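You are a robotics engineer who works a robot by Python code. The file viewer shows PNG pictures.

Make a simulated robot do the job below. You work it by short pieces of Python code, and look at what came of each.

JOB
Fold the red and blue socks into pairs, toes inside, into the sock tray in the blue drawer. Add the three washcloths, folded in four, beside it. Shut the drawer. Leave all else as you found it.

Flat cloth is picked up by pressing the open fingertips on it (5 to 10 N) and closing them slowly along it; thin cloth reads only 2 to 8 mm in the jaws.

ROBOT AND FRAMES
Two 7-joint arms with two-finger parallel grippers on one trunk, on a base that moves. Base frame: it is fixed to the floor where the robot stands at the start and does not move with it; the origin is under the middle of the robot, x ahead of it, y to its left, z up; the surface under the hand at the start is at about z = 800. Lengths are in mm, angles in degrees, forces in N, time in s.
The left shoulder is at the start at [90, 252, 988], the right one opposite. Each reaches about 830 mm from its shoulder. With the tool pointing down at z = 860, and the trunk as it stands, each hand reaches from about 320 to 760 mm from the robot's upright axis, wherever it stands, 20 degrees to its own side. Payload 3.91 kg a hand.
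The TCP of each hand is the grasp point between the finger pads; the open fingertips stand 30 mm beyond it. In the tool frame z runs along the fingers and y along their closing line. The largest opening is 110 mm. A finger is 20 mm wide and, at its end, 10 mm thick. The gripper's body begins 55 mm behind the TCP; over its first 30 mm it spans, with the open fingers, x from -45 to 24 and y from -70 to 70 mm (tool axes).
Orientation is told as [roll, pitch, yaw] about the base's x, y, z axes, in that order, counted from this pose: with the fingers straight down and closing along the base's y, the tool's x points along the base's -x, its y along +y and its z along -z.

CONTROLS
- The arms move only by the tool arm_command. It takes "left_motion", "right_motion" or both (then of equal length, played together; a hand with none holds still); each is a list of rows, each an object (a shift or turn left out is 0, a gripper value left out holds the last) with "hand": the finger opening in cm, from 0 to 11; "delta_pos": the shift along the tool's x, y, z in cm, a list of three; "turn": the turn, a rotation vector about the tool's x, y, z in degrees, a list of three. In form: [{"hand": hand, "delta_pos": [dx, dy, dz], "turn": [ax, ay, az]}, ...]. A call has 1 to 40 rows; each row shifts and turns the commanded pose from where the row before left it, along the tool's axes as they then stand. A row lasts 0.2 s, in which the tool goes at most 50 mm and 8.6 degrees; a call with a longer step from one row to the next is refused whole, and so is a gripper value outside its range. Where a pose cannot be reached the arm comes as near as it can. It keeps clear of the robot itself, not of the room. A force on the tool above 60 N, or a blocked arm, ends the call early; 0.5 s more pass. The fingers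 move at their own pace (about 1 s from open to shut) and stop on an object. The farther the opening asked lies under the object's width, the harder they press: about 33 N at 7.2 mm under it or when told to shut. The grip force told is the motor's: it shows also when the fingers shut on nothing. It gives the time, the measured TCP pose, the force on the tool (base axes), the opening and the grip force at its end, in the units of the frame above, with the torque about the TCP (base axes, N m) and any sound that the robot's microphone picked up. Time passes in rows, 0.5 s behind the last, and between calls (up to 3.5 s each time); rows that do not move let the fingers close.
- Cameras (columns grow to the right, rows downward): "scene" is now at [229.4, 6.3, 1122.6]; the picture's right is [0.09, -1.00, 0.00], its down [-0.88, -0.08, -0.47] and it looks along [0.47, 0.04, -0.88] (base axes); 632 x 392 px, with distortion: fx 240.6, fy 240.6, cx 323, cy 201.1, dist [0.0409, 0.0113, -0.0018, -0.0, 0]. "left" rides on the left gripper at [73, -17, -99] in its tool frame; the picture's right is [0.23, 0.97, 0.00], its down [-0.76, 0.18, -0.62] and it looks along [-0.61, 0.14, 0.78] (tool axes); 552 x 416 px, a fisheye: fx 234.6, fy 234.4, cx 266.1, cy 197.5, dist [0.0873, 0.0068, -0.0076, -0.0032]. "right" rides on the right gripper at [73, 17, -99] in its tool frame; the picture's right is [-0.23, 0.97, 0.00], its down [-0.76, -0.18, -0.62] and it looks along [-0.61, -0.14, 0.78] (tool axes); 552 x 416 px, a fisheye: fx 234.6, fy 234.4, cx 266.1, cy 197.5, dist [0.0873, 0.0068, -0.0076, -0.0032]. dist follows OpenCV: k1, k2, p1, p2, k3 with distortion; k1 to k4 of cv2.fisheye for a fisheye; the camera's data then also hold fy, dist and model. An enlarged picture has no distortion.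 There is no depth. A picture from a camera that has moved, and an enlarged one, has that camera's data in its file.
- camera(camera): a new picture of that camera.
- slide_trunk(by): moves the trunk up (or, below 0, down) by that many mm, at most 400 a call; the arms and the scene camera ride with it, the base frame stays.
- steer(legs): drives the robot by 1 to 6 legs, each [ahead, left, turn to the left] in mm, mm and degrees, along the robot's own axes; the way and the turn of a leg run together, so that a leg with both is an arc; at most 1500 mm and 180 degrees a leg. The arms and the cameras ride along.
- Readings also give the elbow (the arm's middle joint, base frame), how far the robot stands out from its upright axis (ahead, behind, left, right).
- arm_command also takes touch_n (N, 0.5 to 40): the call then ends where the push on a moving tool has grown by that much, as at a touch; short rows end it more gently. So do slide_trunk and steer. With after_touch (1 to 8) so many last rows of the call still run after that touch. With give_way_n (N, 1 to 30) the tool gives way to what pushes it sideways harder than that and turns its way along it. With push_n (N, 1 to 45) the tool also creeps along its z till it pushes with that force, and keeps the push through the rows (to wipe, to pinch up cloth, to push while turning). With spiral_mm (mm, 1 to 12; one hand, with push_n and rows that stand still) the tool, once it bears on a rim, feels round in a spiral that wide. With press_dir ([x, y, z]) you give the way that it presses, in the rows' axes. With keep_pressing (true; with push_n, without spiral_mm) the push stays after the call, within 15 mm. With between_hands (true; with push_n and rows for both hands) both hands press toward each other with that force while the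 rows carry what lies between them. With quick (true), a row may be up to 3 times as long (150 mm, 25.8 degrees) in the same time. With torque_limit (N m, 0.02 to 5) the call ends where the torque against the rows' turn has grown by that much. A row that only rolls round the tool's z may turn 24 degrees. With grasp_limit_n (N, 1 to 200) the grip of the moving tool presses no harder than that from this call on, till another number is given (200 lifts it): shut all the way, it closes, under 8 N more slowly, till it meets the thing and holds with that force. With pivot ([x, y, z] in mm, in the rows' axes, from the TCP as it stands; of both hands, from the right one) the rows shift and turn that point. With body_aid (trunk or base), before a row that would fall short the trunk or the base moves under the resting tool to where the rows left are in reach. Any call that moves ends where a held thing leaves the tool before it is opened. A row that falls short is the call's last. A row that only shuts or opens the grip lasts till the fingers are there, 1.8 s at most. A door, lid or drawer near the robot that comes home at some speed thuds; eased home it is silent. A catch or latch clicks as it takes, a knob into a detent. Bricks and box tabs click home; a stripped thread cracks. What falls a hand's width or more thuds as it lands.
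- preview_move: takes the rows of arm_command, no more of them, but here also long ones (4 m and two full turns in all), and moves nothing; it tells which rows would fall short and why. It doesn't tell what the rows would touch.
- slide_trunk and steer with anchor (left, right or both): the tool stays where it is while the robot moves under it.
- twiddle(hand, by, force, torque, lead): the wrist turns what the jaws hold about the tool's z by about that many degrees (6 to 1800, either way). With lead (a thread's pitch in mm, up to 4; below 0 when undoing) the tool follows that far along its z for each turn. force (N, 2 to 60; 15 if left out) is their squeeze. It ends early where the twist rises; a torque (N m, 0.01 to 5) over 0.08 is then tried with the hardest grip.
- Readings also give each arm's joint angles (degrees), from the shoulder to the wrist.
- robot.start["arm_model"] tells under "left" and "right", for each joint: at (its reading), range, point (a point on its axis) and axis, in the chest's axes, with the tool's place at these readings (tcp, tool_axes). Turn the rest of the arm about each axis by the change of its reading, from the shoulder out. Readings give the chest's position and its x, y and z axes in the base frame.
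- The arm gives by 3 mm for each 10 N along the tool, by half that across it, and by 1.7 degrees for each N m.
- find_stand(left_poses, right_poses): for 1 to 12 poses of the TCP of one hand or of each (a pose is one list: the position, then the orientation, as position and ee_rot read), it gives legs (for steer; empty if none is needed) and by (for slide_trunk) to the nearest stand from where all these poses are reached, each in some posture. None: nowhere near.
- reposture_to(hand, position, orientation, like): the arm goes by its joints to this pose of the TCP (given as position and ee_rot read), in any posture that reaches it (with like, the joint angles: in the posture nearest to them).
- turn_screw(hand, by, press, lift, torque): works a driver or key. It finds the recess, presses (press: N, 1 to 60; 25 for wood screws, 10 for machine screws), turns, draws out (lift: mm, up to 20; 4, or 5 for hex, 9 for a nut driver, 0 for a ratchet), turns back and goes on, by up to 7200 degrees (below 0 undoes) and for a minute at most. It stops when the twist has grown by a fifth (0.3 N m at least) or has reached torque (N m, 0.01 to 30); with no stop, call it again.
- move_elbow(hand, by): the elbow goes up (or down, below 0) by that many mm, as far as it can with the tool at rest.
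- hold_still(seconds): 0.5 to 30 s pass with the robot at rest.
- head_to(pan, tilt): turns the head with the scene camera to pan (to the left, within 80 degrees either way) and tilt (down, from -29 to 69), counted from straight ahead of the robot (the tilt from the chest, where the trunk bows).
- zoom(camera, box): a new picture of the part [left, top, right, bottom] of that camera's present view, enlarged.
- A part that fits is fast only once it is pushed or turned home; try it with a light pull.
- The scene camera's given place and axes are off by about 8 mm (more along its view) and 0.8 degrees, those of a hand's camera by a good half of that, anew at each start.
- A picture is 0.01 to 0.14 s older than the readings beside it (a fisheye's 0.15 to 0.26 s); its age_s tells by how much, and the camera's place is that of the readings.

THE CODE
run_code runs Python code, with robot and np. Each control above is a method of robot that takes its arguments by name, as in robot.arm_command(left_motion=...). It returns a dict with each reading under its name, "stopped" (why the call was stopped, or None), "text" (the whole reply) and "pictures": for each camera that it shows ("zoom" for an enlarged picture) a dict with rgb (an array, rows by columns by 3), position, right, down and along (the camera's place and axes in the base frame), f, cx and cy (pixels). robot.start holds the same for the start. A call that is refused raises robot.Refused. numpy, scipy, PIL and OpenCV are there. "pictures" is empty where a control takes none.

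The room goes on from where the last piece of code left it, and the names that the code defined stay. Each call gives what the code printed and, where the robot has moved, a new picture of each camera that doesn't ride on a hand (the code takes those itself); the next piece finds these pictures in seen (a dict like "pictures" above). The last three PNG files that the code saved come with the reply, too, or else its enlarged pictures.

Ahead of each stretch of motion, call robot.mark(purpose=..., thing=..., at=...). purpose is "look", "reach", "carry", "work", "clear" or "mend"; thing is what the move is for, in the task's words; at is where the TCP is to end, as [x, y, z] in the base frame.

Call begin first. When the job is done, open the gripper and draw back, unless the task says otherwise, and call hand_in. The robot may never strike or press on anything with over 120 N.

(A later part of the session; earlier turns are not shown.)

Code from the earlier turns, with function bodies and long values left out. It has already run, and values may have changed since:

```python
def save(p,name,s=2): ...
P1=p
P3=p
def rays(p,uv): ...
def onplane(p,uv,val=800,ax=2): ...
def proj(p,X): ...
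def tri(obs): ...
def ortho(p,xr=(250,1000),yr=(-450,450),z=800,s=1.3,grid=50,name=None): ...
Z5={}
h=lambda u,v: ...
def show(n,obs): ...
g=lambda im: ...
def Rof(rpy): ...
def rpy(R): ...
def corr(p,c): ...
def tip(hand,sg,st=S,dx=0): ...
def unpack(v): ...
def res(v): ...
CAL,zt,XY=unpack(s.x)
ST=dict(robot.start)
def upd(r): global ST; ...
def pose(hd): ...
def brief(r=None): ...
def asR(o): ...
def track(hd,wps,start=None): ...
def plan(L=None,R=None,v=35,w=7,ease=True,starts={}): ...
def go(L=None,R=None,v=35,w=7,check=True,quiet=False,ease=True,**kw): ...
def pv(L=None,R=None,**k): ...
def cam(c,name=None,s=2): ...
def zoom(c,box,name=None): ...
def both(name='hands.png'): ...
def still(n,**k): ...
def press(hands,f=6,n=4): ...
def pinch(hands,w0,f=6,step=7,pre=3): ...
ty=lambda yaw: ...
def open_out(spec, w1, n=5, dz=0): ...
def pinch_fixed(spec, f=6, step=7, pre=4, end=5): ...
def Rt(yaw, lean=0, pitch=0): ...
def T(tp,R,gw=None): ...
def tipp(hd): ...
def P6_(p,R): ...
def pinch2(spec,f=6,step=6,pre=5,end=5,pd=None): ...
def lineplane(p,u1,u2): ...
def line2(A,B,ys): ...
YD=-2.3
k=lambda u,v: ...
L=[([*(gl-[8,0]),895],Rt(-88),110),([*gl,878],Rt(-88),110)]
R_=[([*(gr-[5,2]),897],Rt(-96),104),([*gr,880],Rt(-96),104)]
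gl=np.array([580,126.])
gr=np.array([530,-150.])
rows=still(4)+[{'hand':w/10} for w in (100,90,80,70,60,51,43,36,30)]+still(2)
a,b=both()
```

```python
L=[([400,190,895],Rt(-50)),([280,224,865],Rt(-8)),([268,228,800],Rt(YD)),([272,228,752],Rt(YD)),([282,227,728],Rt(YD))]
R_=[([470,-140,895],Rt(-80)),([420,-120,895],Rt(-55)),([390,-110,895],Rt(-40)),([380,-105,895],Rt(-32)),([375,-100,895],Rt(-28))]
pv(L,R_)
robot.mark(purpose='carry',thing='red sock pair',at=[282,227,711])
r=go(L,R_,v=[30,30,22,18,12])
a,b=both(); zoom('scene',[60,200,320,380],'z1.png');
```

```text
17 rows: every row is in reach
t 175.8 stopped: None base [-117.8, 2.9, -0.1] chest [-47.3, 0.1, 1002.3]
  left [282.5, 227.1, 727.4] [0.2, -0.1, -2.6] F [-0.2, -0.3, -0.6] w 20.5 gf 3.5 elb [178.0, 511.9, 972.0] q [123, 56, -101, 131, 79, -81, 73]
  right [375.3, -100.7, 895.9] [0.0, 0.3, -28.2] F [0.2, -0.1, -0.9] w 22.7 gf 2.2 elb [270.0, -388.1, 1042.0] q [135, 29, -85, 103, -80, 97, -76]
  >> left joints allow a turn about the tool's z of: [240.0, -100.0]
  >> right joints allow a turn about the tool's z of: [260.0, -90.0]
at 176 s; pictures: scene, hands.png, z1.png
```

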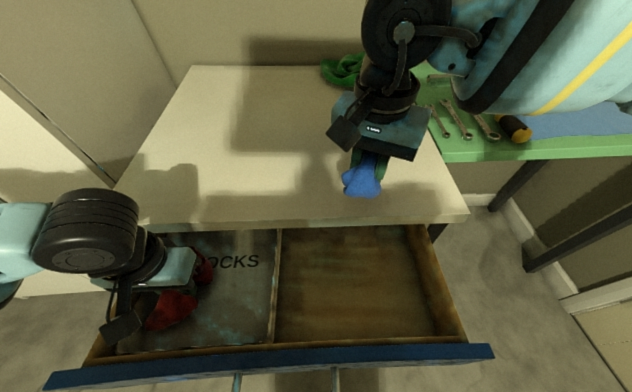

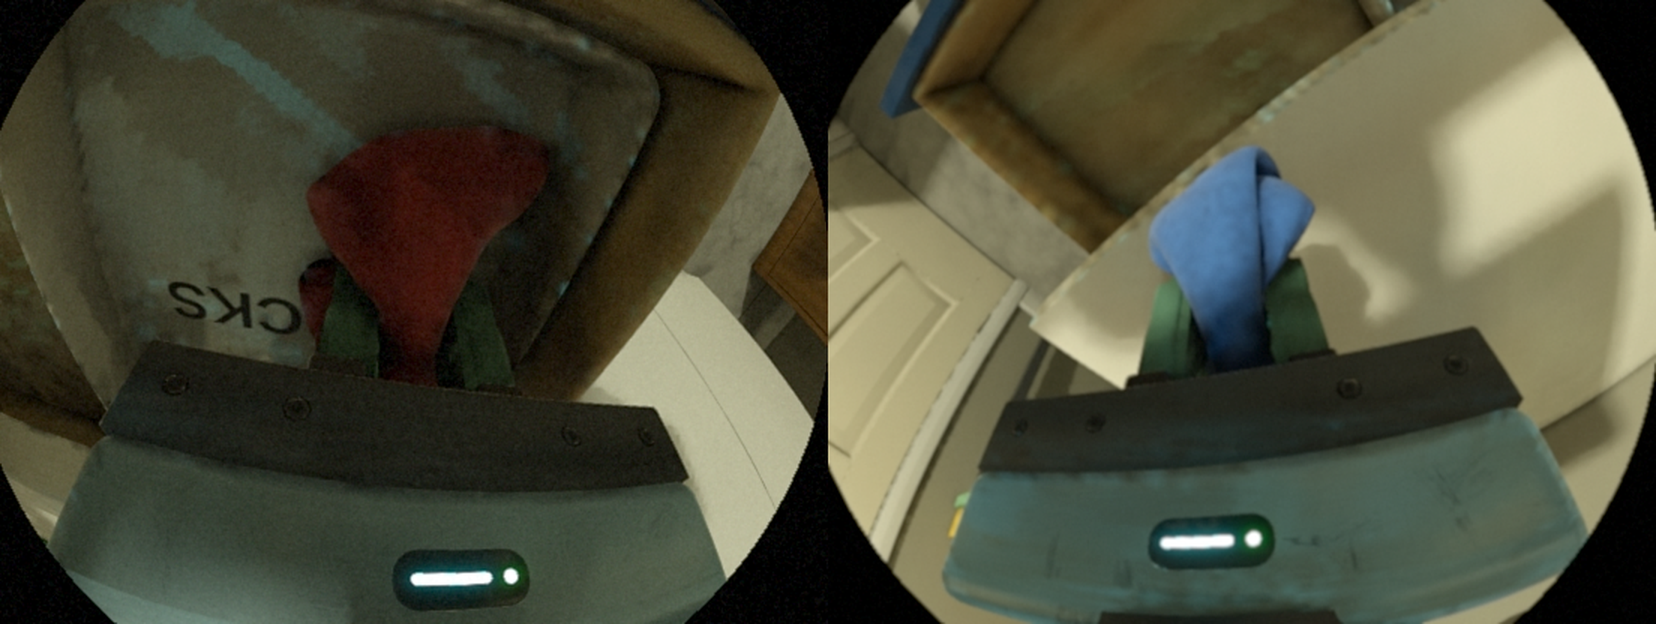

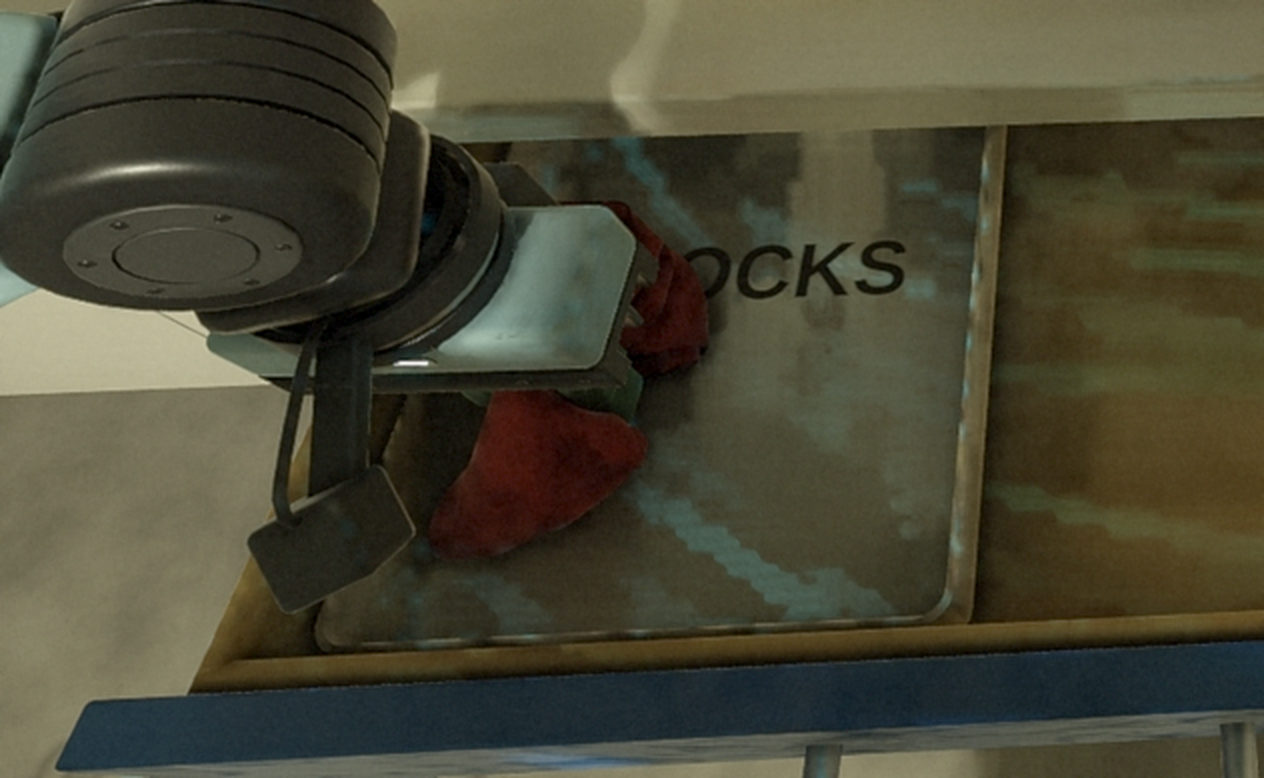

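```python
r=go(L=[([285,229,707],)],v=6,touch_n=2.5)
robot.mark(purpose='clear',thing='red sock pair',at=[300,310,870])
upd(robot.arm_command(left_motion=[{'hand':3.2,'delta_pos':[0,0,-.2]},{'hand':4.5},{'hand':5.8},{'hand':6.6},{'hand':6.6}]))
p,_=pose('left')
L=[([283,229,770],None,66),([285,262,850],None,66),([300,330,880],None,50)]
R_=[(None,),([345,-60,890],Rt(-20)),([285,50,870],Rt(-6))]
robot.mark(purpose='carry',thing='blue sock pair',at=[270,115,711])
go(L,R_,v=[18,30,30])
a,b=both(); zoom('scene',[60,200,320,380],'z1.png');
```

```text
t 177.3 stopped: stopped in row 4 (left hand): the force on the tool changed by as much as was asked; the commanded pose now lies on the row's line, as far along as the tool got base [-117.7, 2.9, -0.1] chest [-47.2, 0.0, 1000.6]
  left [283.2, 227.7, 719.4] [0.2, -0.2, -2.5] F [-0.1, -0.2, 0.7] w 20.5 gf 3.7 elb [179.1, 511.1, 971.1] q [124, 56, -103, 130, 78, -80, 73]
  right [375.3, -100.7, 895.9] [0.0, 0.3, -28.3] F [0.1, -0.1, -1.1] w 22.7 gf 1.7 elb [269.9, -388.1, 1041.1] q [136, 29, -85, 103, -80, 97, -76]
  >> left joints allow a turn about the tool's z of: [240.0, -100.0]
  >> stopped in row 4 (left hand): the force on the tool changed by as much as was asked; the commanded pose now lies on the row's line, as far along as the tool got
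t 195.6 stopped: None base [-117.8, 2.9, -0.1] chest [-47.1, 0.0, 1000.5]
  left [300.4, 330.9, 879.3] [-0.1, 0.1, -2.2] F [0.0, -0.4, -0.4] w 50.4 gf 0.1 elb [97.9, 559.0, 1018.9] q [140, 72, -90, 125, 101, -98, 52]
  right [284.9, 50.3, 869.2] [-0.1, 0.1, -6.2] F [0.1, -0.2, -1.0] w 22.7 gf 1.9 elb [300.0, -257.0, 1036.9] q [134, 6, -86, 104, -81, 93, -76]
  >> left joints allow a turn about the tool's z of: [220.0, -120.0]
  >> right joints allow a turn about the tool's z of: [260.0, -90.0]
at 196 s; pictures: scene, hands.png, z1.png
```

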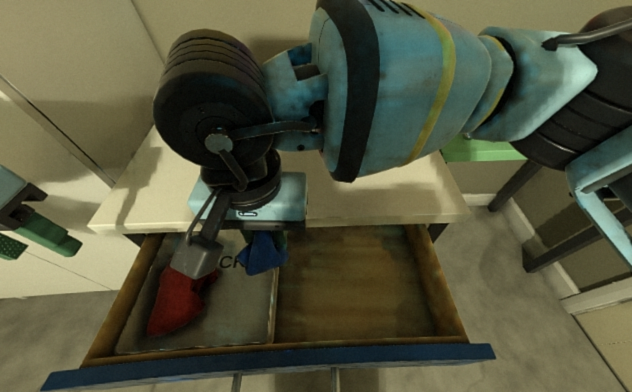

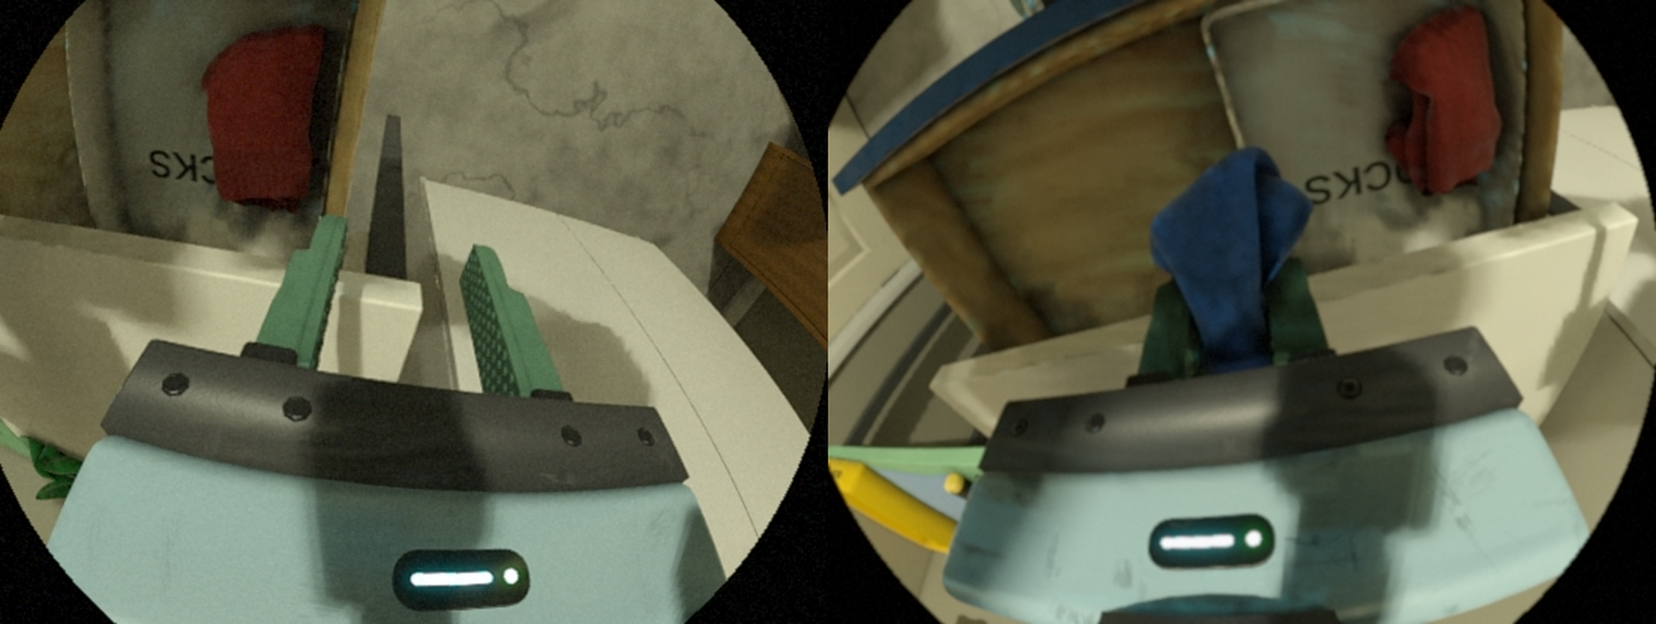

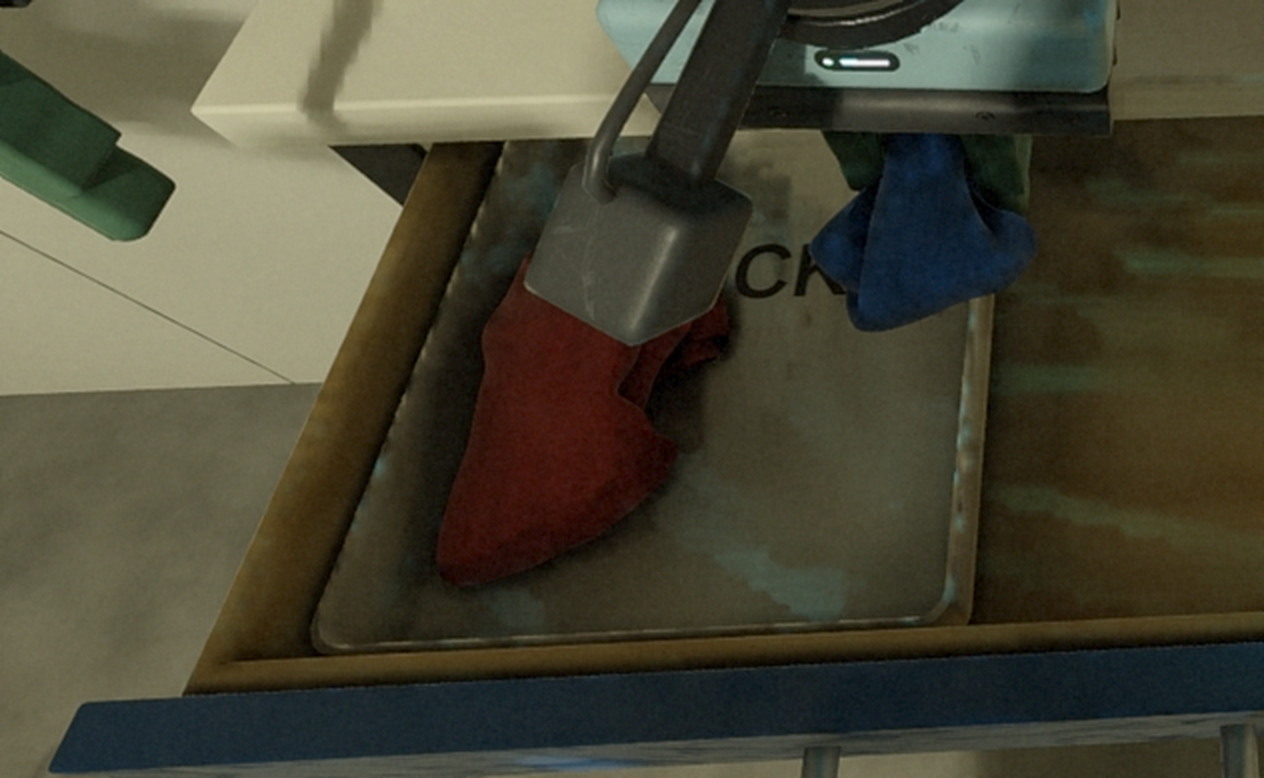

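```python
r=go(R=[([275,110,820],Rt(YD)),([275,122,760],Rt(YD)),([277,122,728],Rt(YD))],v=[25,22,14])
if r:
    r=go(R=[([278,122,709],)],v=6,touch_n=2.5)
    robot.mark(purpose='clear',thing='blue sock pair',at=[270,60,860])
    upd(robot.arm_command(right_motion=[{'hand':3.4,'delta_pos':[0,0,-.2]},{'hand':4.6},{'hand':5.8},{'hand':5.8}])); print(ST['t'])
    go(R=[([276,122,770],None,58),([270,70,850],None,50),([270,-40,880],None,32)],v=[18,30,30])
a,b=both(); zoom('scene',[80,210,300,370],'z1.png');
```

```text
t 202.1 stopped: None base [-117.8, 2.9, -0.1] chest [-47.1, 0.1, 1000.5]
  left [300.2, 330.5, 879.5] [-0.1, 0.1, -2.2] F [0.1, -0.3, -0.3] w 50.4 gf 0.0 elb [98.1, 559.1, 1019.9] q [140, 72, -90, 125, 101, -98, 52]
  right [276.7, 122.0, 728.1] [0.0, -0.2, -2.4] F [0.0, 0.1, -0.9] w 22.7 gf 1.8 elb [295.0, -183.0, 960.2] q [122, -7, -98, 92, -95, 83, -78]
  >> right joints allow a turn about the tool's z of: [250.0, -90.0]
t 203.6 stopped: stopped in row 5 (right hand): the force on the tool changed by as much as was asked; the commanded pose now lies on the row's line, as far along as the tool got base [-117.8, 2.9, -0.1] chest [-47.2, 0.0, 1000.5]
  left [300.1, 330.4, 879.5] [-0.1, 0.1, -2.2] F [0.0, -0.3, -0.3] w 50.4 gf 0.1 elb [98.1, 559.1, 1019.9] q [140, 72, -90, 125, 101, -98, 52]
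  right [277.6, 121.8, 715.9] [-0.1, -0.2, -2.4] F [-0.1, 0.3, 0.2] w 22.7 gf 2.3 elb [294.0, -182.1, 953.0] q [121, -7, -99, 91, -96, 82, -79]
  >> right joints allow a turn about the tool's z of: [260.0, -90.0]
  >> stopped in row 5 (right hand): the force on the tool changed by as much as was asked; the commanded pose now lies on the row's line, as far along as the tool got
204.9
t 207.5 stopped: None base [-117.8, 2.9, -0.1] chest [-47.1, 0.1, 1000.4]
  left [300.2, 330.5, 879.4] [-0.1, 0.1, -2.2] F [0.2, -0.1, -0.4] w 50.4 gf 0.1 elb [98.1, 559.1, 1019.9] q [140, 72, -90, 125, 101, -98, 52]
  right [269.6, -40.9, 879.6] [0.3, -0.3, -2.3] F [0.2, 0.0, -1.1] w 31.7 gf 0.1 elb [286.0, -348.0, 1034.8] q [134, 22, -82, 120, -79, 95, -79]
  >> right joints allow a turn about the tool's z of: [260.0, -90.0]
at 208 s; pictures: scene, hands.png, z1.png
```

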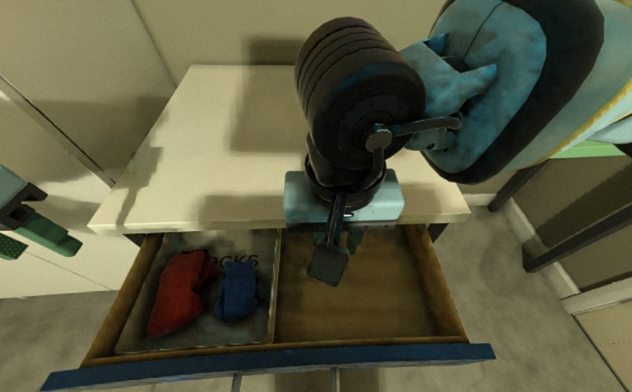

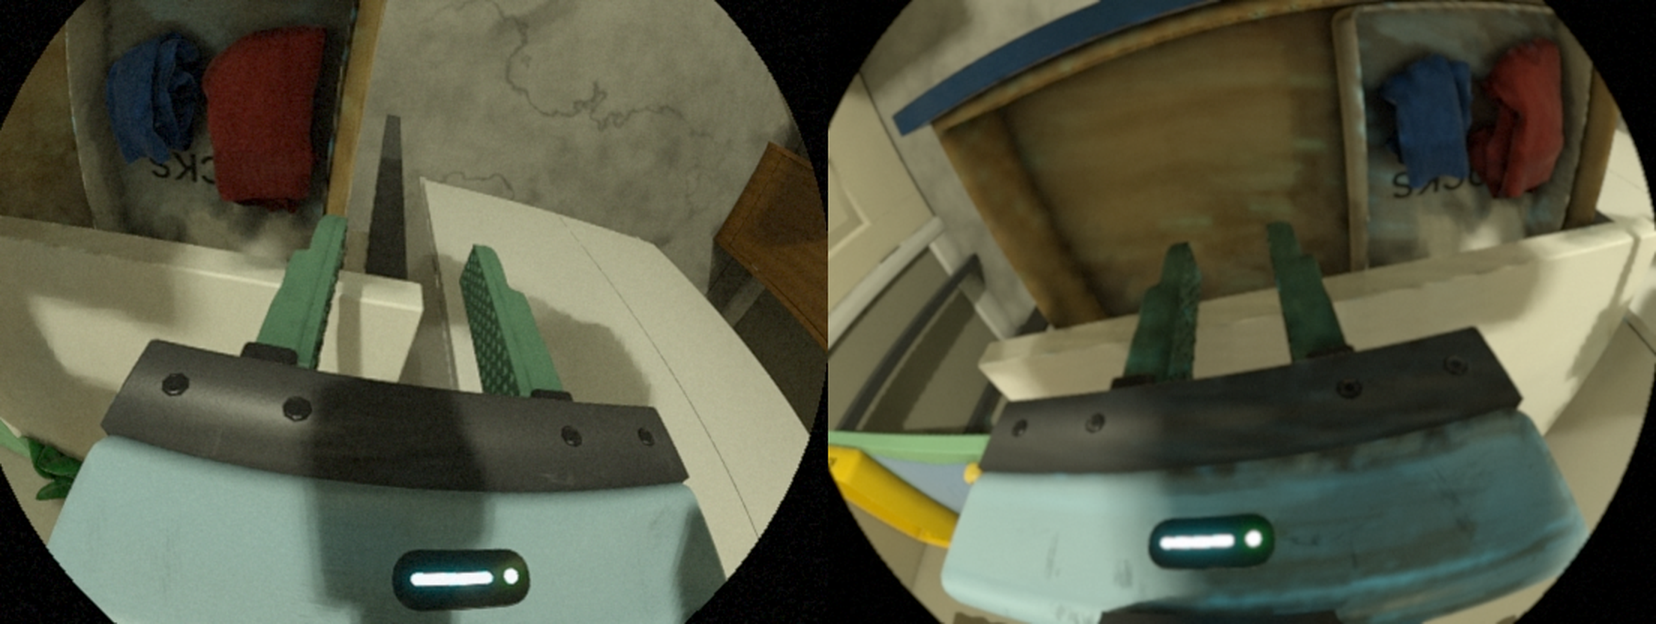

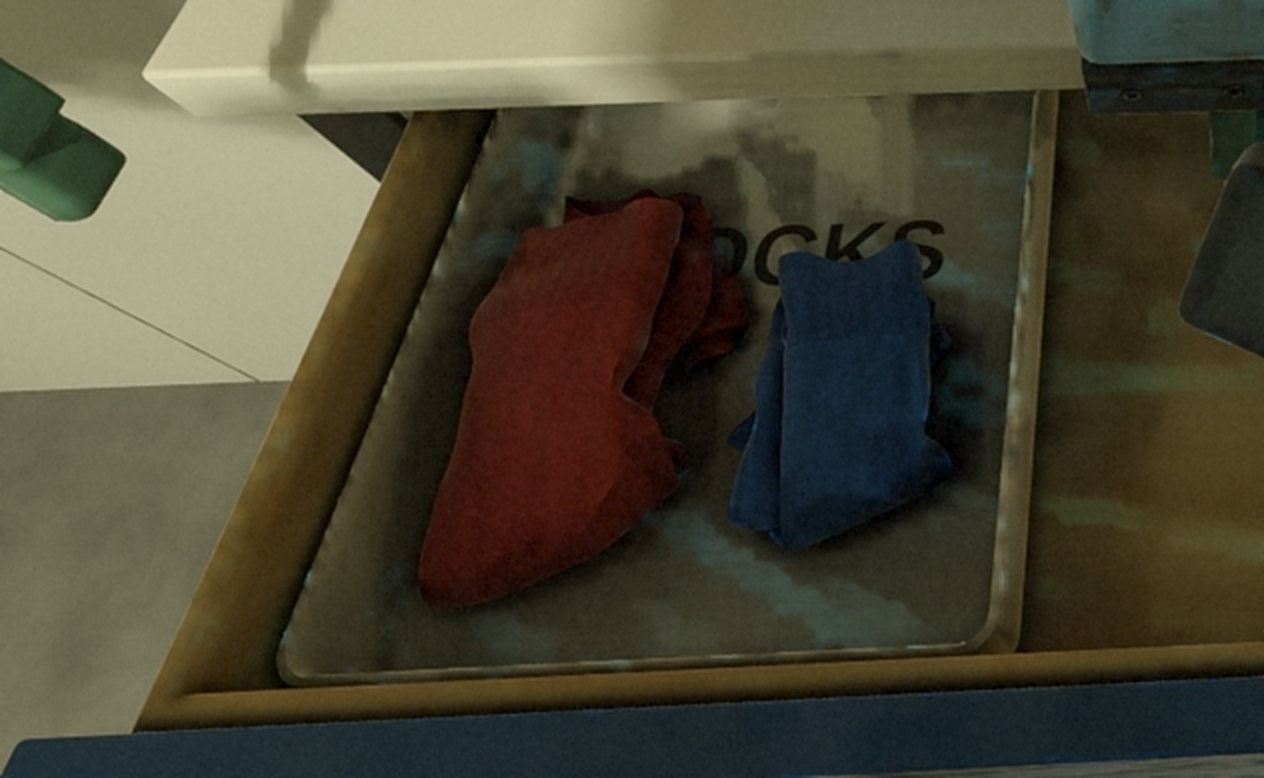

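```python
zoom('left',[55,10,175,125],'z1.png'); zoom('right',[350,15,500,145],'z2.png'); zoom('scene',[190,245,295,330],'z3.png');
```

```text
at 208 s; pictures: z1.png, z2.png, z3.png
```

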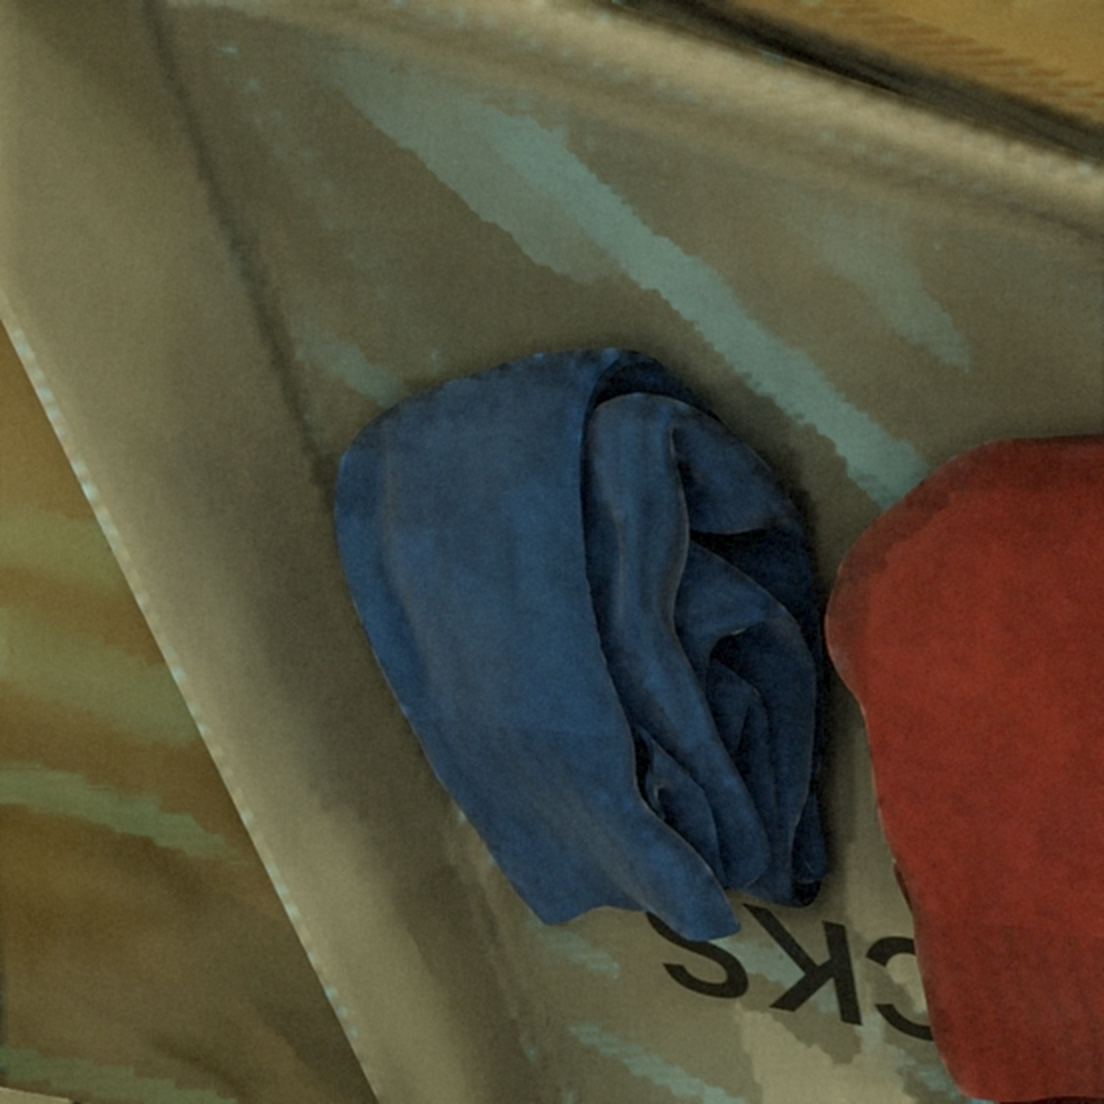

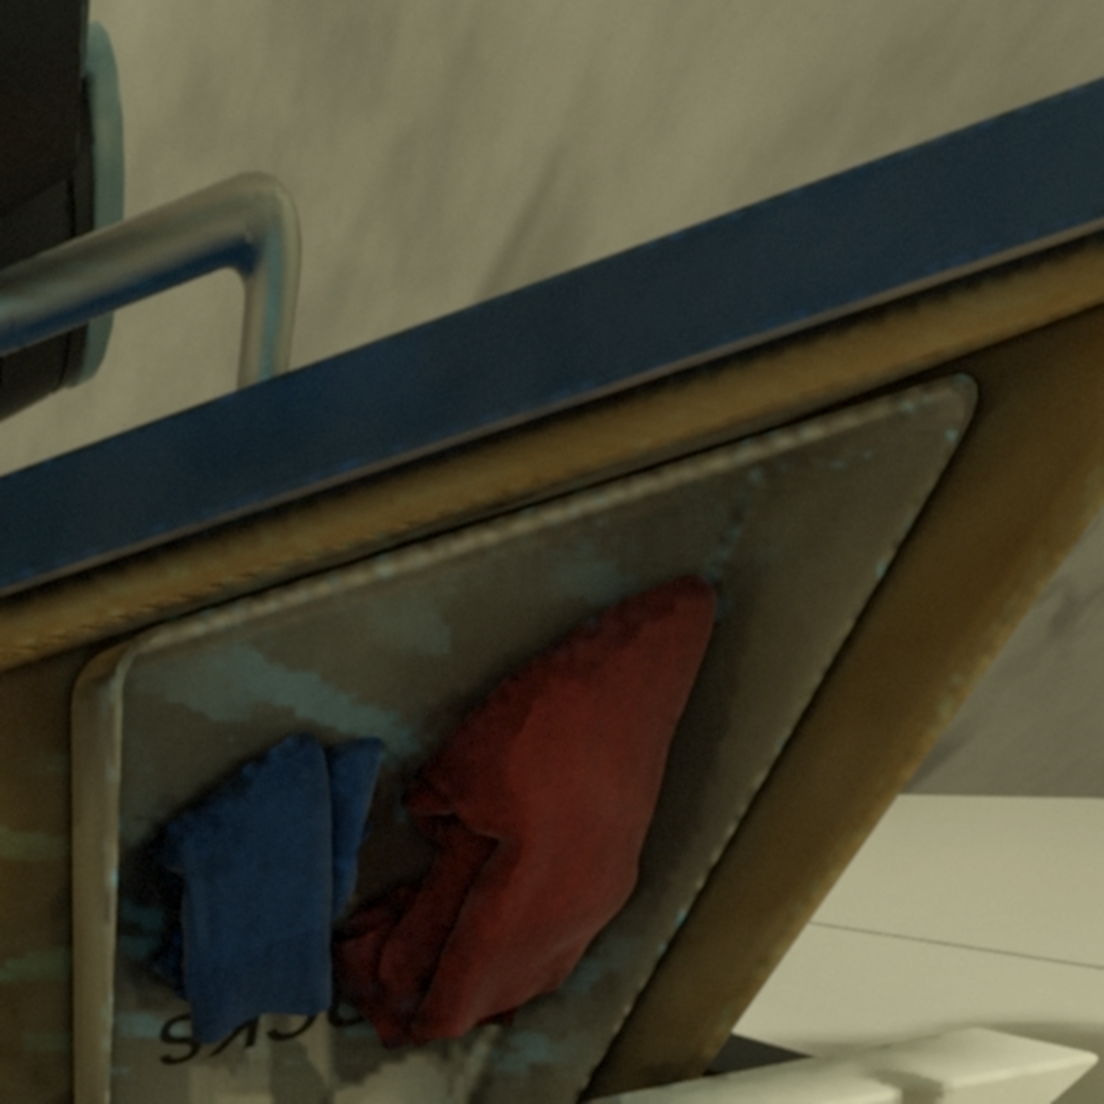

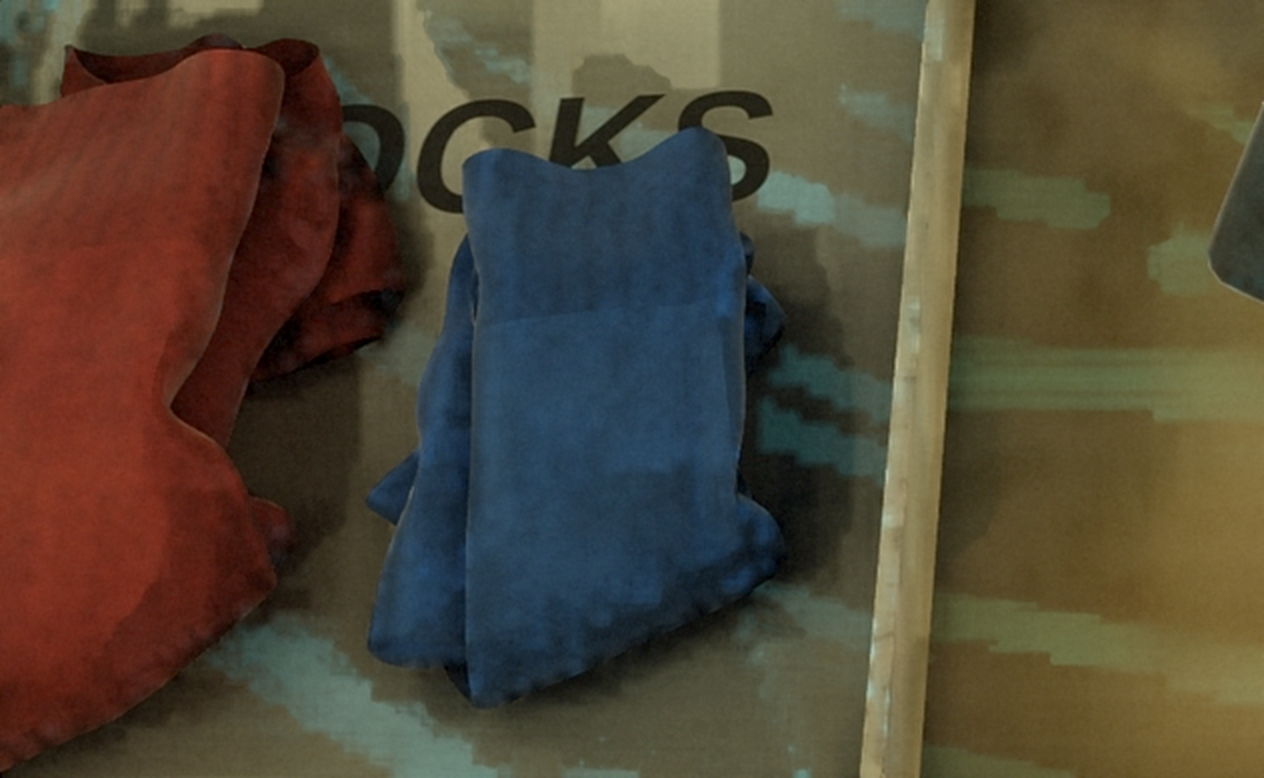

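```python
robot.mark(purpose='look',thing='washcloths',at=[270,-40,880])
upd(robot.head_to(pan=-15,tilt=8))
P9=cam('scene','s.png')
pts={'yellow':[965,200,1160],'purple':[950,-150,1160],'red':[940,-550,1160],'white':[910,-840,1160]}
Z9={};ims=[]
for kk,X in pts.items():
    u,v=proj(P9,X)[0]; w={'yellow':70,'purple':55,'red':52,'white':52}[kk]
    Z9[kk]=zoom('scene',[u-w,v-w*.615,u+w,v+w*.615]); ims.append(Z9[kk]['rgb'])
print([i.shape for i in ims])
g(np.vstack([np.hstack(ims[:2]),np.hstack(ims[2:])])).save('z1.png')
```

```text
[(389, 632, 3), (389, 632, 3), (389, 632, 3), (389, 632, 3)]
at 209 s; pictures: scene, s.png, z1.png
```

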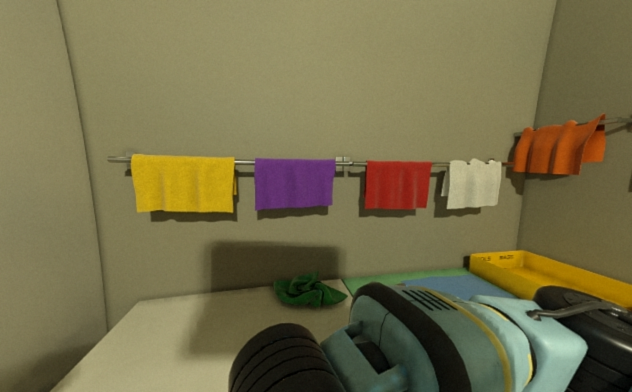

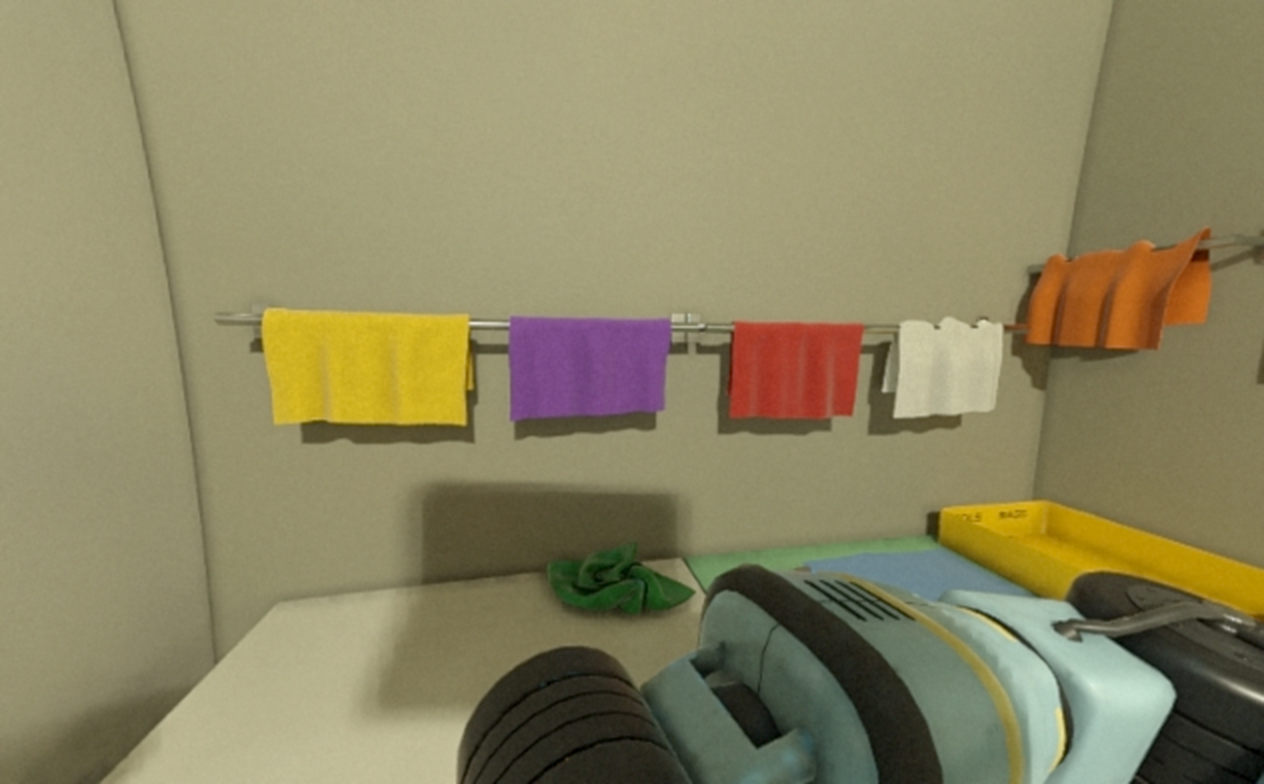

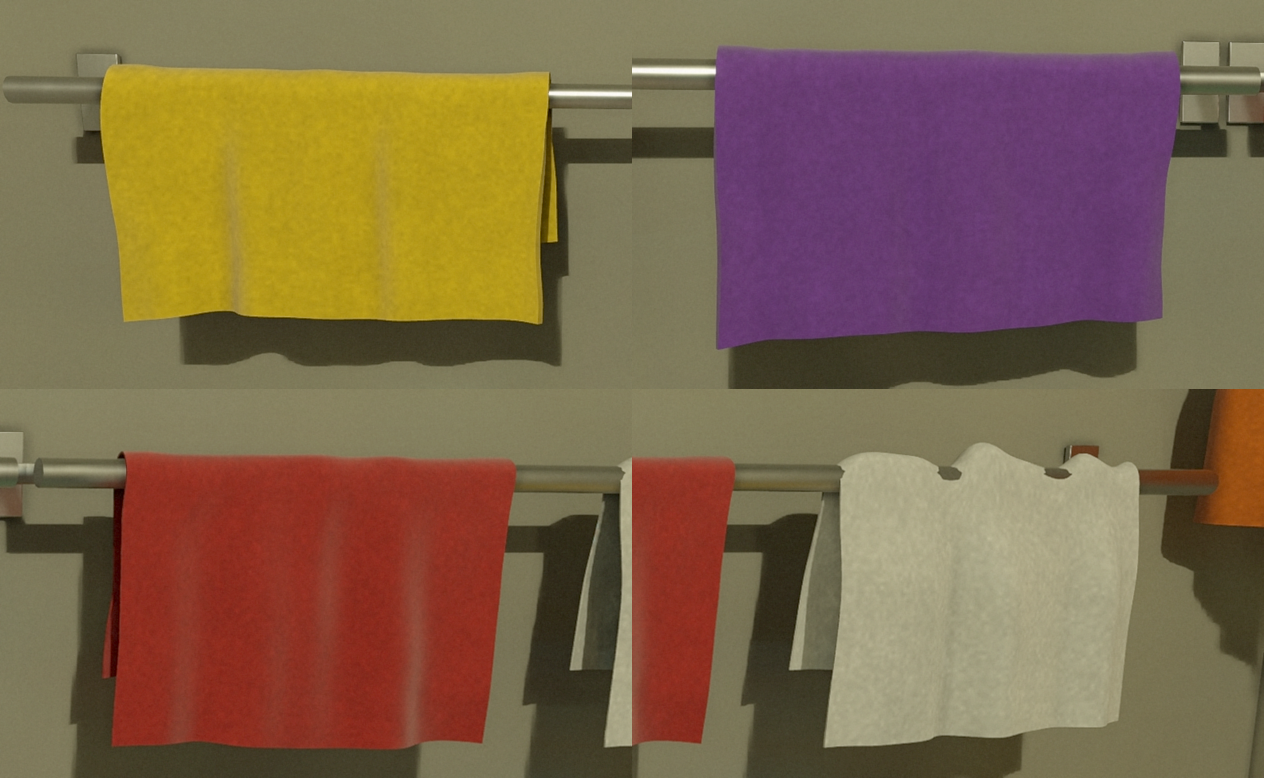

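```python
zoom('scene',[460,235,632,325],'z1.png'); zoom('scene',[258,255,362,319],'z2.png'); zoom('scene',[505,105,632,185],'z3.png');
```

```text
at 209 s; pictures: z1.png, z2.png, z3.png
```

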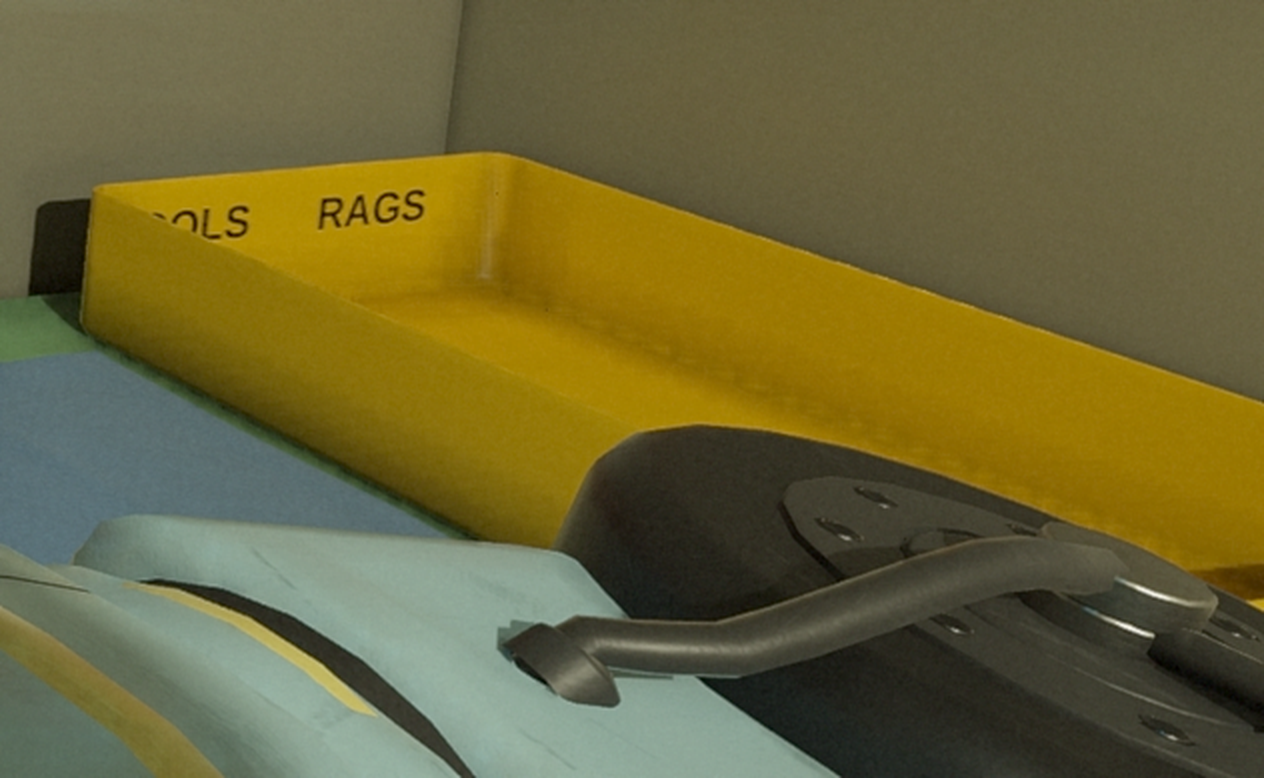

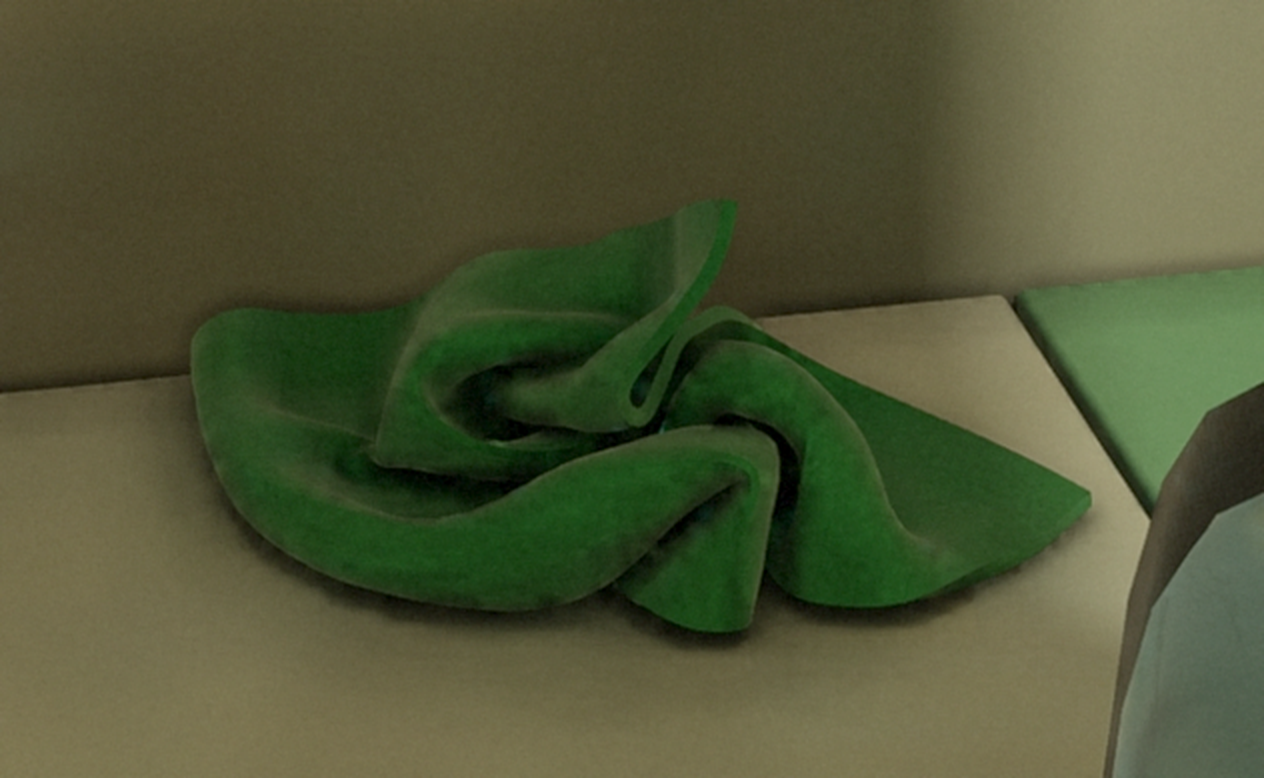

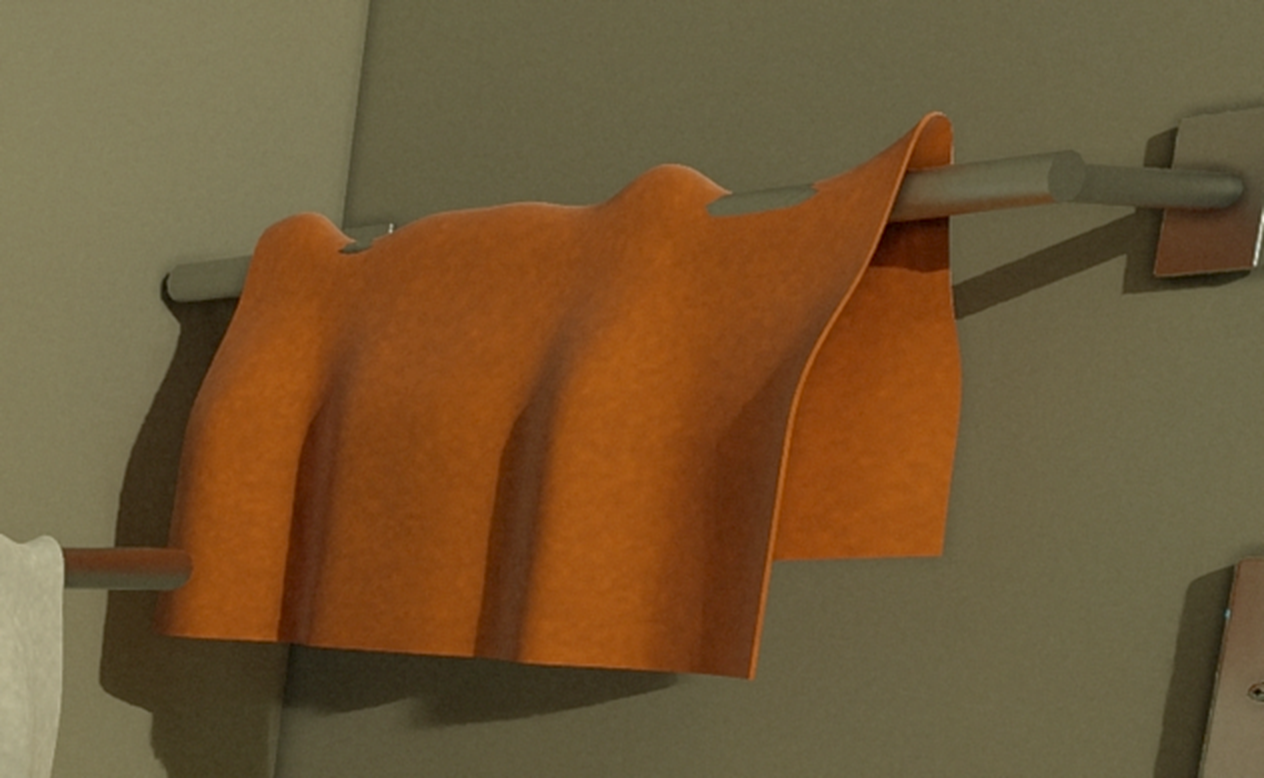

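```python
import warnings; warnings.filterwarnings('ignore')
fs=lambda L,R:robot.find_stand(**({'left_poses':[P6_(*x) for x in L]} if L else {}),**({'right_poses':[P6_(*x) for x in R]} if R else {}))['text'].replace('\n',' ')
print('free space test',fs([([-200,1400,900],Rt(0))],None), fs([([-1200,200,900],Rt(0))],None))
for x in (650,700,750,800,850,900): print(x,fs([([x,200,834],Rt(0))],None))
for up in (30,45,60):
    print('rail',up,fs([([965,310,1060],Rt(-90,-90-up))],[([955,75,1055],Rt(-90,-90-up))]))
c5={kk:corr(v,CAL['s']) for kk,v in Z5.items()}
s5=lambda u,v:(u,v*389/392)
show('Y BL',[(c5['yellow'],s5(95,314)),(Z9['yellow'],(123,321)),(corr(P1,CAL['s']),h(395,142))])
show('Y BR',[(c5['yellow'],s5(517,306)),(Z9['yellow'],(542,324)),(corr(P1,CAL['s']),h(603,158))])
show('Y backBR',[(c5['yellow'],s5(530,231)),(Z9['yellow'],(558,241)),(corr(P1,CAL['s']),h(611,103))])
show('Y TL',[(c5['yellow'],s5(55,62)),(Z9['yellow'],(107,67))])
show('P BL',[(c5['purple'],s5(750-632,325)),(Z9['purple'],(717-632,349)),(corr(P1,CAL['s']),h(659,154))])
show('P BR',[(c5['purple'],s5(1120-632,291)),(Z9['purple'],(1162-632,318)),(corr(P3,CAL['s']),h(241,403))])
show('P TR',[(c5['purple'],s5(1133-632,73)),(Z9['purple'],(1178-632,54)),(corr(P3,CAL['s']),h(227,260))])
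```

```text
free space test legs: [[0.0, 675.0, 0.0]] by: 0.0 legs: [[-675.0, 0.0, 0.0]] by: 0.0
650 legs: [[150.0, 0.0, 0.0], [0.0, 0.0, -15.0]] by: 0.0
700 legs: [[150.0, 0.0, 0.0], [0.0, 0.0, -15.0]] by: 0.0
750 legs: [[150.0, 0.0, 0.0], [0.0, 0.0, -30.0]] by: 100.0
800 legs: [[225.0, 450.0, 0.0], [0.0, 0.0, -60.0]] by: 0.0
850 legs: [[225.0, 450.0, 0.0], [0.0, 0.0, -90.0]] by: 0.0
900 legs: [[225.0, 450.0, 0.0], [0.0, 0.0, -90.0]] by: 0.0
rail 30 legs: None by: None
rail 45 legs: None by: None
rail 60 legs: None by: None
Y BL [ 878.   281.8 1094.2] [0.5 0.9 0.2]
Y BR [ 863.9   45.5 1085.2] [0.2 0.6 0.3]
Y backBR [ 887.3   35.5 1135.4] [1.2 0.6 0.4]
Y TL [ 894.8  284.1 1244.4] [0.2 0.1]
P BL [ 834.2  -16.6 1094.5] [0.6 1.  0.2]
P BR [ 829.2 -245.9 1103.4] [0.5 1.9 0.5]
P TR [ 849.2 -260.7 1243.4] [0.7 1.2 0.5]
at 209 s; pictures: scene
```

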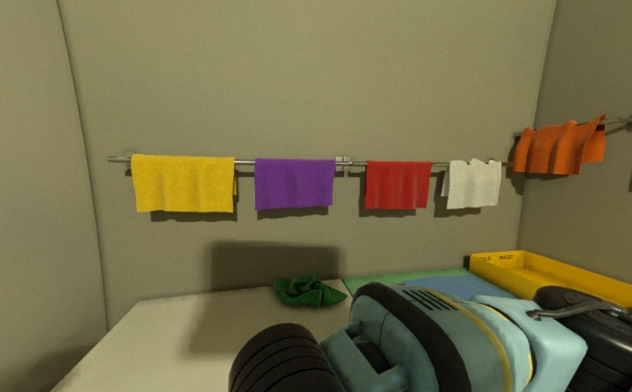

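```python
for up in (30,45,55):
    for nm,l,r_ in (('yellow',[872,262,1090],[862,66,1085]),('purple',[836,-36,1092],[828,-226,1098])):
        print(nm,up,fs([(l,Rt(-90,-90-up))],[(r_,Rt(-90,-90-up))]), '|', fs([(l,Rt(90,90+up))],[(r_,Rt(-90,-90-up))]))
```

```text
yellow 30 legs: [[225.0, 150.0, 0.0]] by: 100.0 | legs: [[225.0, 150.0, 0.0]] by: 100.0
purple 30 legs: [[225.0, -75.0, 0.0]] by: 100.0 | legs: [[225.0, -75.0, 0.0]] by: 100.0
yellow 45 legs: [[225.0, 150.0, 0.0]] by: 100.0 | legs: [[225.0, 150.0, 0.0]] by: 100.0
purple 45 legs: [[225.0, -75.0, 0.0]] by: 100.0 | legs: [[225.0, -75.0, 0.0]] by: 100.0
yellow 55 legs: None by: None | legs: None by: None
purple 55 legs: [[225.0, -75.0, 0.0]] by: 100.0 | legs: [[225.0, -75.0, 0.0]] by: 100.0
at 209 s; pictures: scene
```

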